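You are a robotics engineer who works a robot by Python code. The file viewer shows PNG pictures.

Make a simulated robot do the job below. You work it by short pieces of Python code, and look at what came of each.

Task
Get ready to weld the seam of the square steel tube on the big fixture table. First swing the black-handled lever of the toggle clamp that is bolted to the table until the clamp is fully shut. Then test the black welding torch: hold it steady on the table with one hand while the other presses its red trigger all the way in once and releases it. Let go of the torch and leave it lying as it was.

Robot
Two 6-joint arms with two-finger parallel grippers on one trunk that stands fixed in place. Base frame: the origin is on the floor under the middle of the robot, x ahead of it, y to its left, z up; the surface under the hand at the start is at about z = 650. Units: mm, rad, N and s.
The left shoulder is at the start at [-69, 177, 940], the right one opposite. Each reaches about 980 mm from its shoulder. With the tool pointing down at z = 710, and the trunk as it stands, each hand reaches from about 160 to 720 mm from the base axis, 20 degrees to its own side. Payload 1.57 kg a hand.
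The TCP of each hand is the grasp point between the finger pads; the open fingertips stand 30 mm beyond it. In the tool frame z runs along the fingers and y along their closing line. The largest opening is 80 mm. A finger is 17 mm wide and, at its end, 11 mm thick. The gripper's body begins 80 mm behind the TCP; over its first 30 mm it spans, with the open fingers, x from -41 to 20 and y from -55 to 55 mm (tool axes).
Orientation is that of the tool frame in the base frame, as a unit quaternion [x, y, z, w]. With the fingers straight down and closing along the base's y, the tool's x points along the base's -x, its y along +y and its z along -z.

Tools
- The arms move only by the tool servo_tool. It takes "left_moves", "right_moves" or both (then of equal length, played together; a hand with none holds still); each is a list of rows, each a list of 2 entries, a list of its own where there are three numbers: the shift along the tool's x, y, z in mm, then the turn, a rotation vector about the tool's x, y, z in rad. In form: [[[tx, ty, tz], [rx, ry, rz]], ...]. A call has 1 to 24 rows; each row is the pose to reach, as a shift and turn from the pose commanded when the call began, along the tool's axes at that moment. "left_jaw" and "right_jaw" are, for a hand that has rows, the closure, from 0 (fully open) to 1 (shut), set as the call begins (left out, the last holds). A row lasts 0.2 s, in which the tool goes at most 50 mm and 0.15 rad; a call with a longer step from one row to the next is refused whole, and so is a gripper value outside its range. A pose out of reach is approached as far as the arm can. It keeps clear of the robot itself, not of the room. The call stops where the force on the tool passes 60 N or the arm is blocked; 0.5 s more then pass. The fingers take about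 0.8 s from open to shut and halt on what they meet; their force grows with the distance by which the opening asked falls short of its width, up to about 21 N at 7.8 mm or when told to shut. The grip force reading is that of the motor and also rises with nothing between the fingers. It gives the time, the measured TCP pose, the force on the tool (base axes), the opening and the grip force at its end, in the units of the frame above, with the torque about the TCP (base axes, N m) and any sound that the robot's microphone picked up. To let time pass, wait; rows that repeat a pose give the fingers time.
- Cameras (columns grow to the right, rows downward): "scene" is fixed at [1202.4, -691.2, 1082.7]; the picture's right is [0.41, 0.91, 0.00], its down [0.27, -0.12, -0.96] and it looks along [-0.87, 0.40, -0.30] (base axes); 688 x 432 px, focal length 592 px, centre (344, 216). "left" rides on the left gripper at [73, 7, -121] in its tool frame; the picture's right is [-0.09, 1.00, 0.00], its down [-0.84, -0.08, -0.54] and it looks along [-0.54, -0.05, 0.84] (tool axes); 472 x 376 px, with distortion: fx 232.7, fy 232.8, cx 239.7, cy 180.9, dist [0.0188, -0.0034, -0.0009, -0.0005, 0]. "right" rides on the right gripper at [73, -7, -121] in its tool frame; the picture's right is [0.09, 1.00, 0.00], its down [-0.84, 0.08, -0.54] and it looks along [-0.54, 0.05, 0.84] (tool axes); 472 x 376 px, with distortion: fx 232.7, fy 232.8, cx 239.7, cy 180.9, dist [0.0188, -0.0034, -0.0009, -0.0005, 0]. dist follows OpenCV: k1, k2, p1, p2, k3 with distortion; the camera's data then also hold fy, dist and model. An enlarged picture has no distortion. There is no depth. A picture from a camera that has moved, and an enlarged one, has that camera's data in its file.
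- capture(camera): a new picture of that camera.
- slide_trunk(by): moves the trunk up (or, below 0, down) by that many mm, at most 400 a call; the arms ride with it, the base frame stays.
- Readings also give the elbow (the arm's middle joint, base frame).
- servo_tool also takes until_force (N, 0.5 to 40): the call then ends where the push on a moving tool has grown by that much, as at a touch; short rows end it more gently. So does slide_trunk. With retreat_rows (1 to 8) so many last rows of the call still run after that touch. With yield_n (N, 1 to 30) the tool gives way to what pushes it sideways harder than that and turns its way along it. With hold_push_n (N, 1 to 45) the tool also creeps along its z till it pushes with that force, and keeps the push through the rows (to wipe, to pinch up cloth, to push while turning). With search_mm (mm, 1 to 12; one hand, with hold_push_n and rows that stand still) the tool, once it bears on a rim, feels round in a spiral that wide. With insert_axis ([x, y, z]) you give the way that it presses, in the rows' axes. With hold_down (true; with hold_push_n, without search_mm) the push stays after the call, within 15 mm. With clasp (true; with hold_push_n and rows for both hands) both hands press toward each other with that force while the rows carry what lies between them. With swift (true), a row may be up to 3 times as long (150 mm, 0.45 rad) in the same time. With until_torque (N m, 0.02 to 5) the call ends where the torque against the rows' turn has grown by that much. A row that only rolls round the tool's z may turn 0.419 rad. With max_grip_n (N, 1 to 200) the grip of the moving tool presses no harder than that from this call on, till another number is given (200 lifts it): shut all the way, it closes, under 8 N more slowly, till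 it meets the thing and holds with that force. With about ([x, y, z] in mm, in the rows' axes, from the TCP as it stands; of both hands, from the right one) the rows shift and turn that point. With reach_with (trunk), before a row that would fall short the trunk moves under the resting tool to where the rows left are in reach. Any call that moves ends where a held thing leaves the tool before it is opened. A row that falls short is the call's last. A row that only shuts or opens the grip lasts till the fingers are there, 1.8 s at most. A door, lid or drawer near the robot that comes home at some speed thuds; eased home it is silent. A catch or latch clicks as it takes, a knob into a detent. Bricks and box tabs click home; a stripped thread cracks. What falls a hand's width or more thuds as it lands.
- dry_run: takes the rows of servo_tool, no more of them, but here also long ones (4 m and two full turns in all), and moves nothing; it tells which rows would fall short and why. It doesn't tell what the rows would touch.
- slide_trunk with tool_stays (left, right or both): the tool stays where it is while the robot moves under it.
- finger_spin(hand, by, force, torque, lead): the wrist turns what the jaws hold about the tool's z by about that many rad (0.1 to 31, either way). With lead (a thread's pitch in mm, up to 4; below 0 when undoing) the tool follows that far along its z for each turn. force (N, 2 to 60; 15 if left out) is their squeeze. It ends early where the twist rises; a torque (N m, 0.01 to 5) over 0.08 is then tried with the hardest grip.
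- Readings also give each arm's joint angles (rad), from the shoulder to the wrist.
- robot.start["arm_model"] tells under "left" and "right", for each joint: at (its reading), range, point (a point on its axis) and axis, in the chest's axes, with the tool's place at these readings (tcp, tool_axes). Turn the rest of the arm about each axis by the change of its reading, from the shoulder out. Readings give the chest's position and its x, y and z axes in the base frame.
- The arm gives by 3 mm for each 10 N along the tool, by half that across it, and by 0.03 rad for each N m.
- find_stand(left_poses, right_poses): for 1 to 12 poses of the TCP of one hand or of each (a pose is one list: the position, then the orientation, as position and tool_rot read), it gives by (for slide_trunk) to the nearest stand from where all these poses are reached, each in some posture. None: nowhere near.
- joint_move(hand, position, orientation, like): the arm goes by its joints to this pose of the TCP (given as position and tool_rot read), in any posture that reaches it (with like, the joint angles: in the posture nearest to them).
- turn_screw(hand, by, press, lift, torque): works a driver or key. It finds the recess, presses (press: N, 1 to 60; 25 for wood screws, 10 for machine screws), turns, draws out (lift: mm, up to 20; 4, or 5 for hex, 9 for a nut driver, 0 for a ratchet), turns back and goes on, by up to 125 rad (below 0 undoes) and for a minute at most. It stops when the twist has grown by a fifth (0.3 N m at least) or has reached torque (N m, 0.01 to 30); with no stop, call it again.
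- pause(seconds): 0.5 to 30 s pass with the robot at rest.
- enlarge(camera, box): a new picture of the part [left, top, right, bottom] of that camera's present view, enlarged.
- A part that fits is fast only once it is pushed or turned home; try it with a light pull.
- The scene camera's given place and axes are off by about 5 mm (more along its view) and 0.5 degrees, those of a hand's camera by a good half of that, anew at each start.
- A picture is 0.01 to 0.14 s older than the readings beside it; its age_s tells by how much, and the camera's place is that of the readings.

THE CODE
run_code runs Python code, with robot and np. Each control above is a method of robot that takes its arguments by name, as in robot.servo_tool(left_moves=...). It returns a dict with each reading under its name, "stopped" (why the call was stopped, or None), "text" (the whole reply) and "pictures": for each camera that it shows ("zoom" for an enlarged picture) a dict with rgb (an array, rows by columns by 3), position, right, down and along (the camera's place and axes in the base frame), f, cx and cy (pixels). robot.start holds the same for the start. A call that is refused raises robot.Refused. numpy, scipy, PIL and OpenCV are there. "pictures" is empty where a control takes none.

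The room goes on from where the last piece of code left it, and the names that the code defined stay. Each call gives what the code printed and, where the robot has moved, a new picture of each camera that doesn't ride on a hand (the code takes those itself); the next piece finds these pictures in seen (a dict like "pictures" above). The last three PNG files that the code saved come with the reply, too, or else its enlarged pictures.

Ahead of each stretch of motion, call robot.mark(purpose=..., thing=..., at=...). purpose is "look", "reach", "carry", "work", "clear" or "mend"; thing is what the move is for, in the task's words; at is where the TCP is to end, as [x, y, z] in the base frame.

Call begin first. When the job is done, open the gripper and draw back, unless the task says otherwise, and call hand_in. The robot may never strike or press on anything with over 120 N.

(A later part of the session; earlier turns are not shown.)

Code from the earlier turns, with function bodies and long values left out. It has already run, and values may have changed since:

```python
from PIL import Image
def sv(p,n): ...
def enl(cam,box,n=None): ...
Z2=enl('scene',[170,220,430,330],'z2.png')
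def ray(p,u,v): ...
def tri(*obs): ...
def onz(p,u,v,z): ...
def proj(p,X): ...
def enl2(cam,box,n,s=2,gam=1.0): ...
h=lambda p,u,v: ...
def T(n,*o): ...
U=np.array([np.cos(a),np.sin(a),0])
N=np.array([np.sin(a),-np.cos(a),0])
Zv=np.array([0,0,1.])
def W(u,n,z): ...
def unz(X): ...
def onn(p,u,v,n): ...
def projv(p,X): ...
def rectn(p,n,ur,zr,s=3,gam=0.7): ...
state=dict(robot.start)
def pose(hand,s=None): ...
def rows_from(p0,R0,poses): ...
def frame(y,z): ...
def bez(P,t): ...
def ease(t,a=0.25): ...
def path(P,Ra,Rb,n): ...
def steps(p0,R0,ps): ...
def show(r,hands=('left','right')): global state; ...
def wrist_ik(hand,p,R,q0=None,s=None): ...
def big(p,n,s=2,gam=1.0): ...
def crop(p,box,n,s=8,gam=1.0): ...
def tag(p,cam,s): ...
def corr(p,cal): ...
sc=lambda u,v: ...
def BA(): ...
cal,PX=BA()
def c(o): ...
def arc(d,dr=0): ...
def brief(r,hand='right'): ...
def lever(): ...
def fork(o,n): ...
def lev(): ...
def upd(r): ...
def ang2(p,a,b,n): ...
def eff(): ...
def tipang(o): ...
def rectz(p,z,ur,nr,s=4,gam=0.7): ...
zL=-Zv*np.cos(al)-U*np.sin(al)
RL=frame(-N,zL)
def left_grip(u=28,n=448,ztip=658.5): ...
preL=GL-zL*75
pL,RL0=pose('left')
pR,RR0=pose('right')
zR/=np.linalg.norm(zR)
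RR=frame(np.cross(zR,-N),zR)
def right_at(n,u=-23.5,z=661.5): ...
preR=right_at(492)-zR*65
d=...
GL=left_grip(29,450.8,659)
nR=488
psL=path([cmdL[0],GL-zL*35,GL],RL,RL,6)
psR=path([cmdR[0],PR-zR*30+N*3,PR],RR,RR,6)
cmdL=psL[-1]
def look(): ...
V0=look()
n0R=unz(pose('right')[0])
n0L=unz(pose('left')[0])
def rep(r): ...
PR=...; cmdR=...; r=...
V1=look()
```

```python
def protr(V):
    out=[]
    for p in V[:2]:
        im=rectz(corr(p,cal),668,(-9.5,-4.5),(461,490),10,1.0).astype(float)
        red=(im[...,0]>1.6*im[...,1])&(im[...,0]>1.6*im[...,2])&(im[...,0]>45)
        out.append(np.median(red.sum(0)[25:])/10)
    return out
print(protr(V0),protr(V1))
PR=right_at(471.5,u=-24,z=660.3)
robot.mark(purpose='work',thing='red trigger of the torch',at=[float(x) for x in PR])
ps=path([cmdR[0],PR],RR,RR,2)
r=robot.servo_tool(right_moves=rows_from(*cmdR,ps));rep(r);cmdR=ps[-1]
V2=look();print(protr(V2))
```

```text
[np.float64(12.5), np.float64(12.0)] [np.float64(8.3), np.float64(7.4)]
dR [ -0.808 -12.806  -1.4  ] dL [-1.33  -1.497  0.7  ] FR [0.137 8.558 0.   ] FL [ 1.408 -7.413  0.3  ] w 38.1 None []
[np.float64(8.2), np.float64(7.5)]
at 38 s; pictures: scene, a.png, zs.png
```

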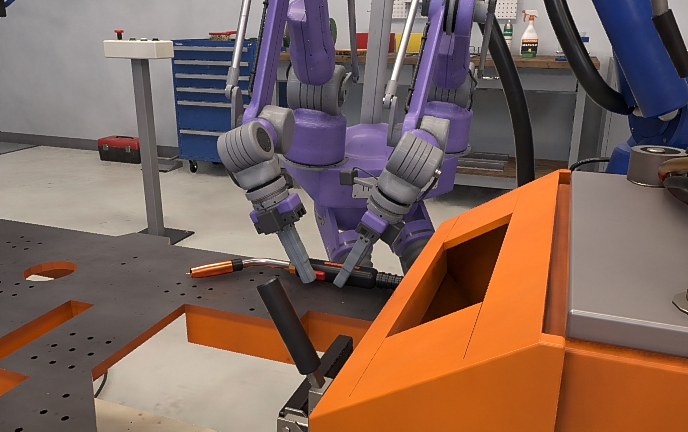

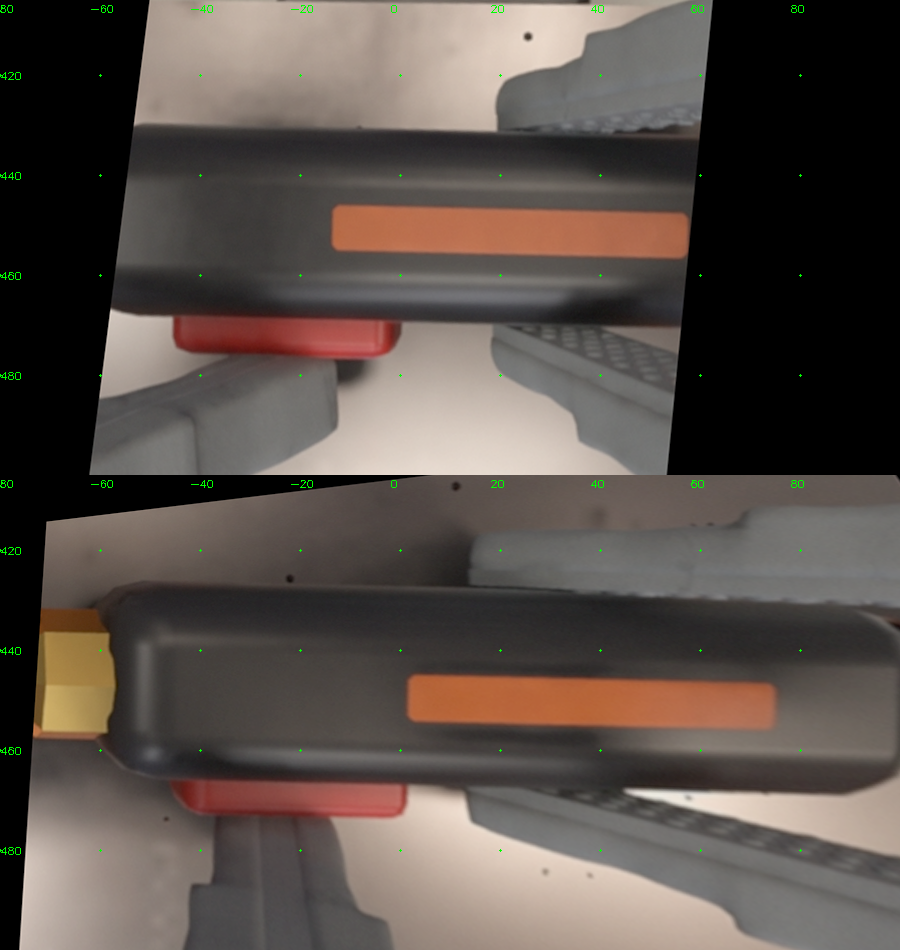

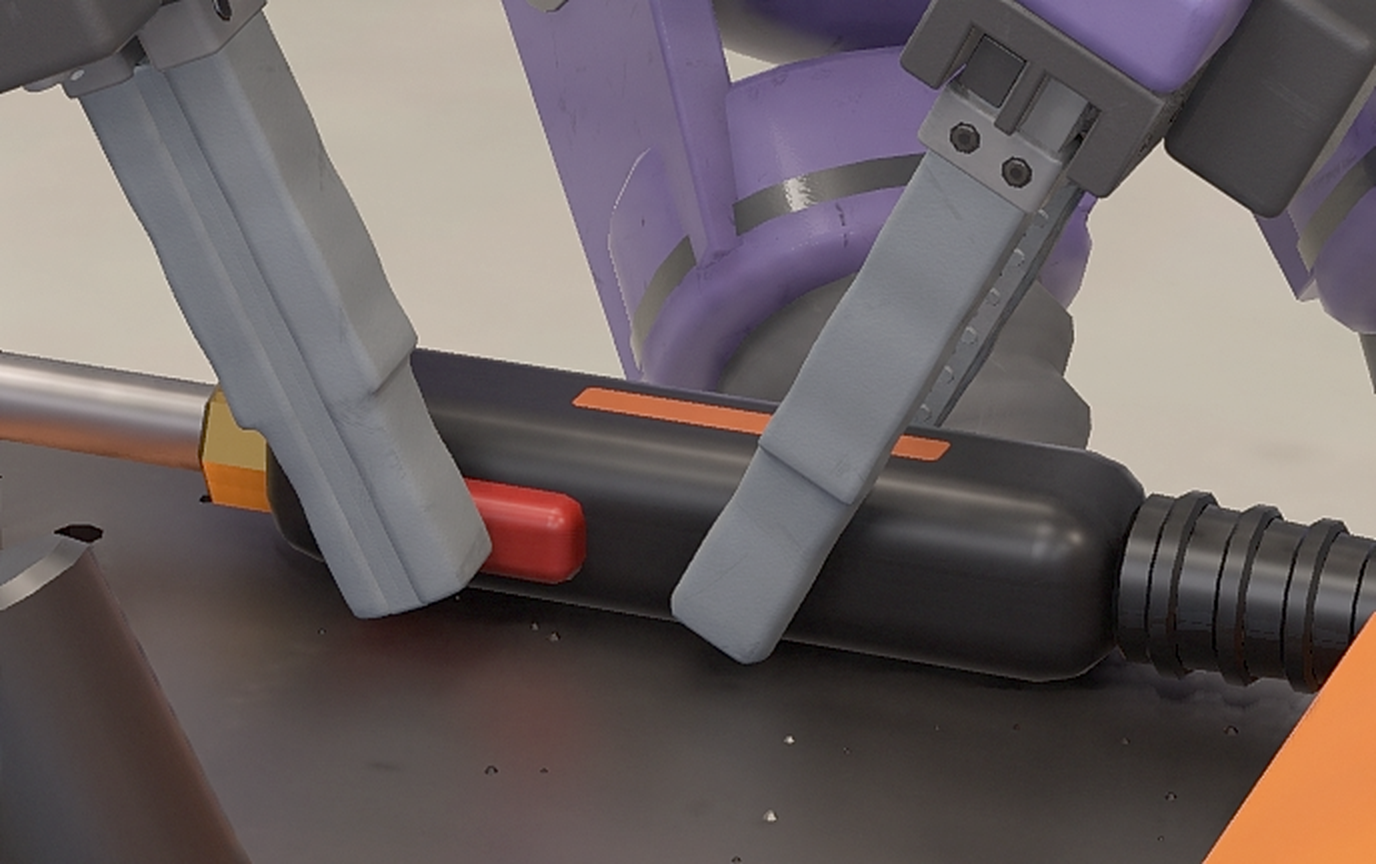

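```python
PR=right_at(497,u=-24,z=660.3)-zR*18
robot.mark(purpose='clear',thing='red trigger of the torch',at=[float(x) for x in PR])
ps=path([cmdR[0],cmdR[0]+N*22,PR],RR,RR,5)
r=robot.servo_tool(right_moves=rows_from(*cmdR,ps));rep(r);cmdR=ps[-1]
V3=look();print(protr(V3))
```

```text
dR [-6.74 10.69 14.4 ] dL [-1.413 -0.154  0.7  ] FR [ 0.068  0.354 -0.4  ] FL [ 2.136 -1.678  0.3  ] w 38.1 None []
[np.float64(12.5), np.float64(12.0)]
at 39 s; pictures: scene, a.png, zs.png
```

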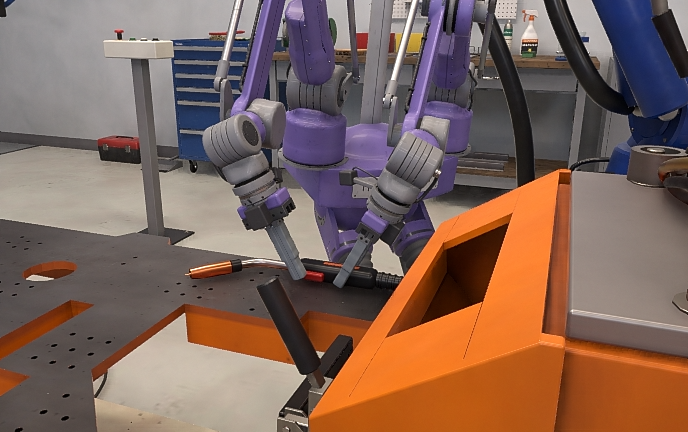

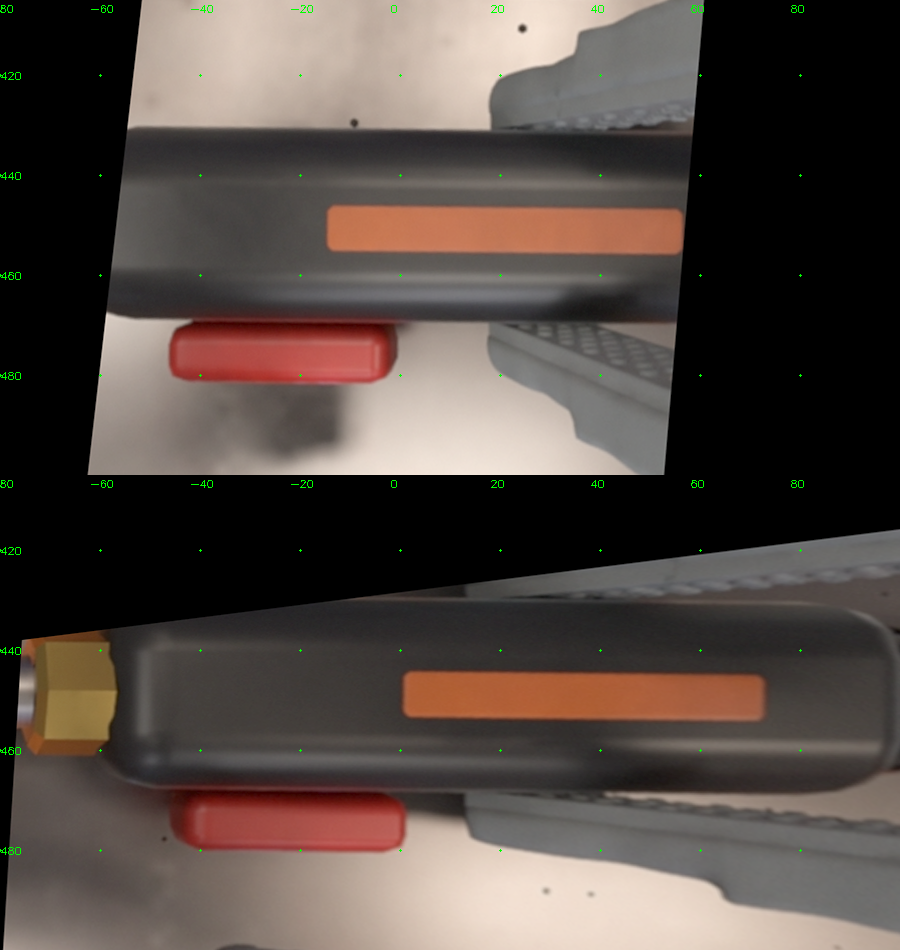

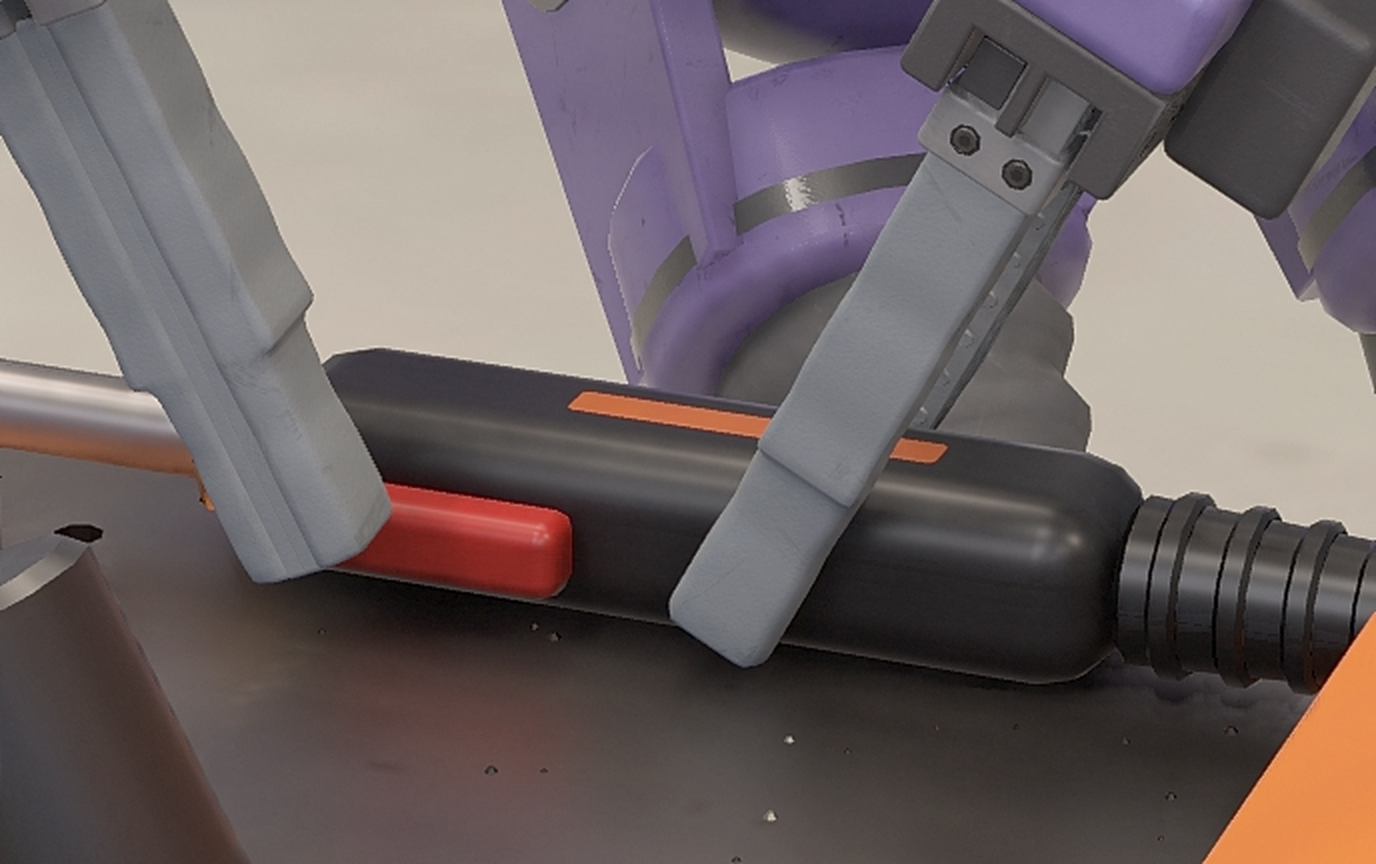

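```python
EL=cmdL[0]-zL*90+Zv*70-N*20;ER=cmdR[0]-zR*90+Zv*50
robot.mark(purpose='clear',thing='black welding torch',at=[float(x) for x in EL])
r=robot.servo_tool(left_moves=[[[0,0,0],[0,0,0]]],left_jaw=0.25);rep(r)
if state['left_grip_width']>50:
    psL=path([cmdL[0],cmdL[0]-zL*80,EL],RL,RL,8);psR=path([cmdR[0],cmdR[0]-zR*70,ER],RR,RR,8)
    r=robot.servo_tool(left_moves=rows_from(*cmdL,psL),right_moves=rows_from(*cmdR,psR),left_jaw=0.0,right_jaw=0.0);brief(r,'both')
Z15=robot.enlarge(camera='scene',box=[170,220,430,330])['pictures']['zoom']
Image.fromarray(np.vstack([Z2['rgb'][100:330],Z15['rgb'][100:330]])).save('a.png')
Z16=enl2('scene',[200,280,420,432],'z16.png',2,0.8)
R8=robot.capture(camera='right')['pictures']['right'];big(R8,'r8.png',2,0.7)
```

```text
dR [-6.74 10.69 14.3 ] dL [-0.146  0.564  0.2  ] FR [0.493 0.216 0.4  ] FL [0.346 0.922 0.2  ] w 59.9 None []
time: 41.8
left_position: [364.5, -244.6, 835.2]
left_tool_rot: [-0.377, 0.894, -0.094, -0.223]
left_force: [0.3, -0.1, 0.1]
left_wrist_torque: [-0.01, 0.02, 0.0]
left_grip_width: 79.8
left_grasp_force: 0.1
left_joint angles: [-0.625, 0.607, 0.0, 1.915, 0.38, 1.515, 1.381]
right_position: [315.6, -419.4, 834.6]
right_tool_rot: [0.361, 0.907, 0.212, 0.035]
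right_force: [0.4, 0.0, -0.7]
right_wrist_torque: [0.01, 0.0, -0.04]
right_grip_width: 79.8
right_grasp_force: 0.1
right_joint angles: [0.796, 0.264, 0.0, 2.175, 0.541, 1.567, -0.073] | stopped: None
at 42 s; pictures: scene, a.png, z16.png, r8.png
```

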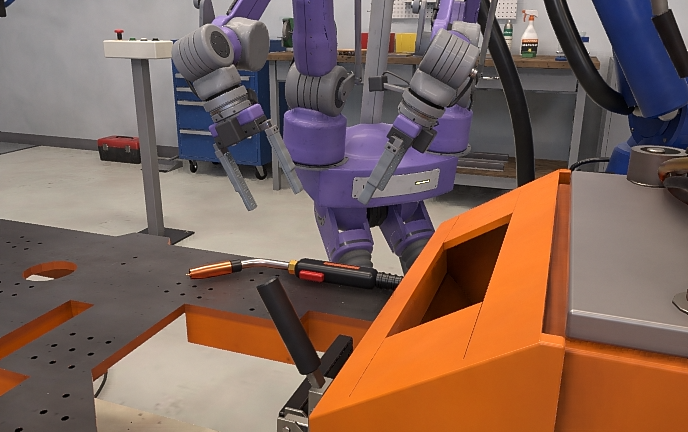

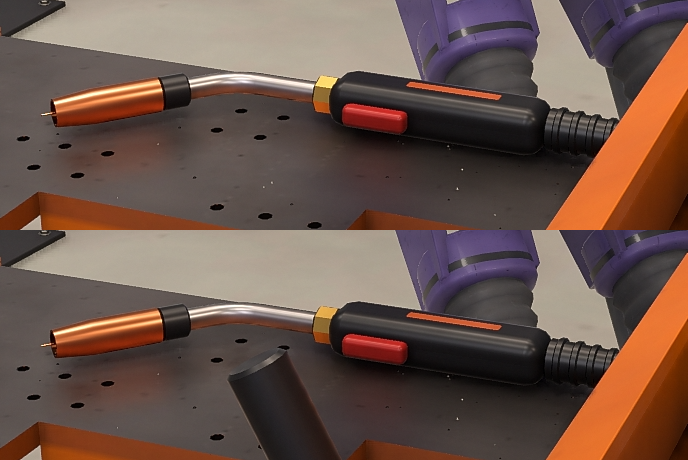

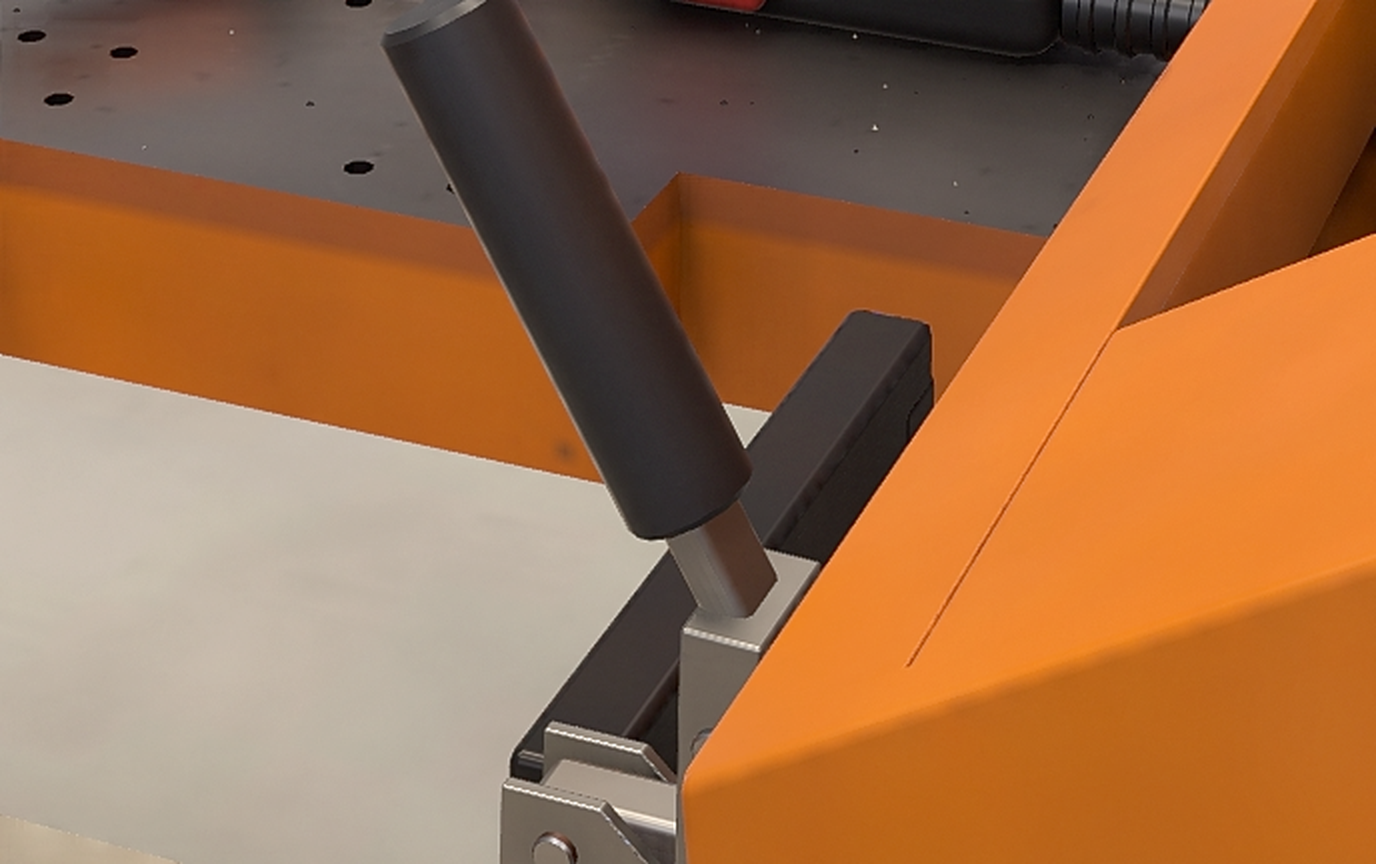

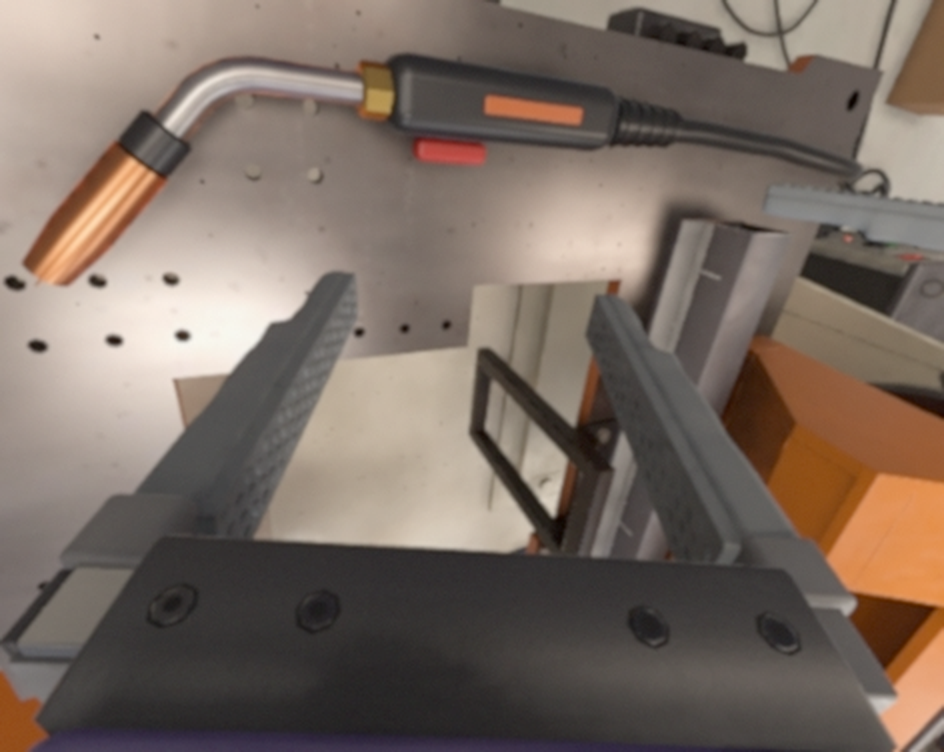

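Request:
hand_in()

```text
Handed in.
```

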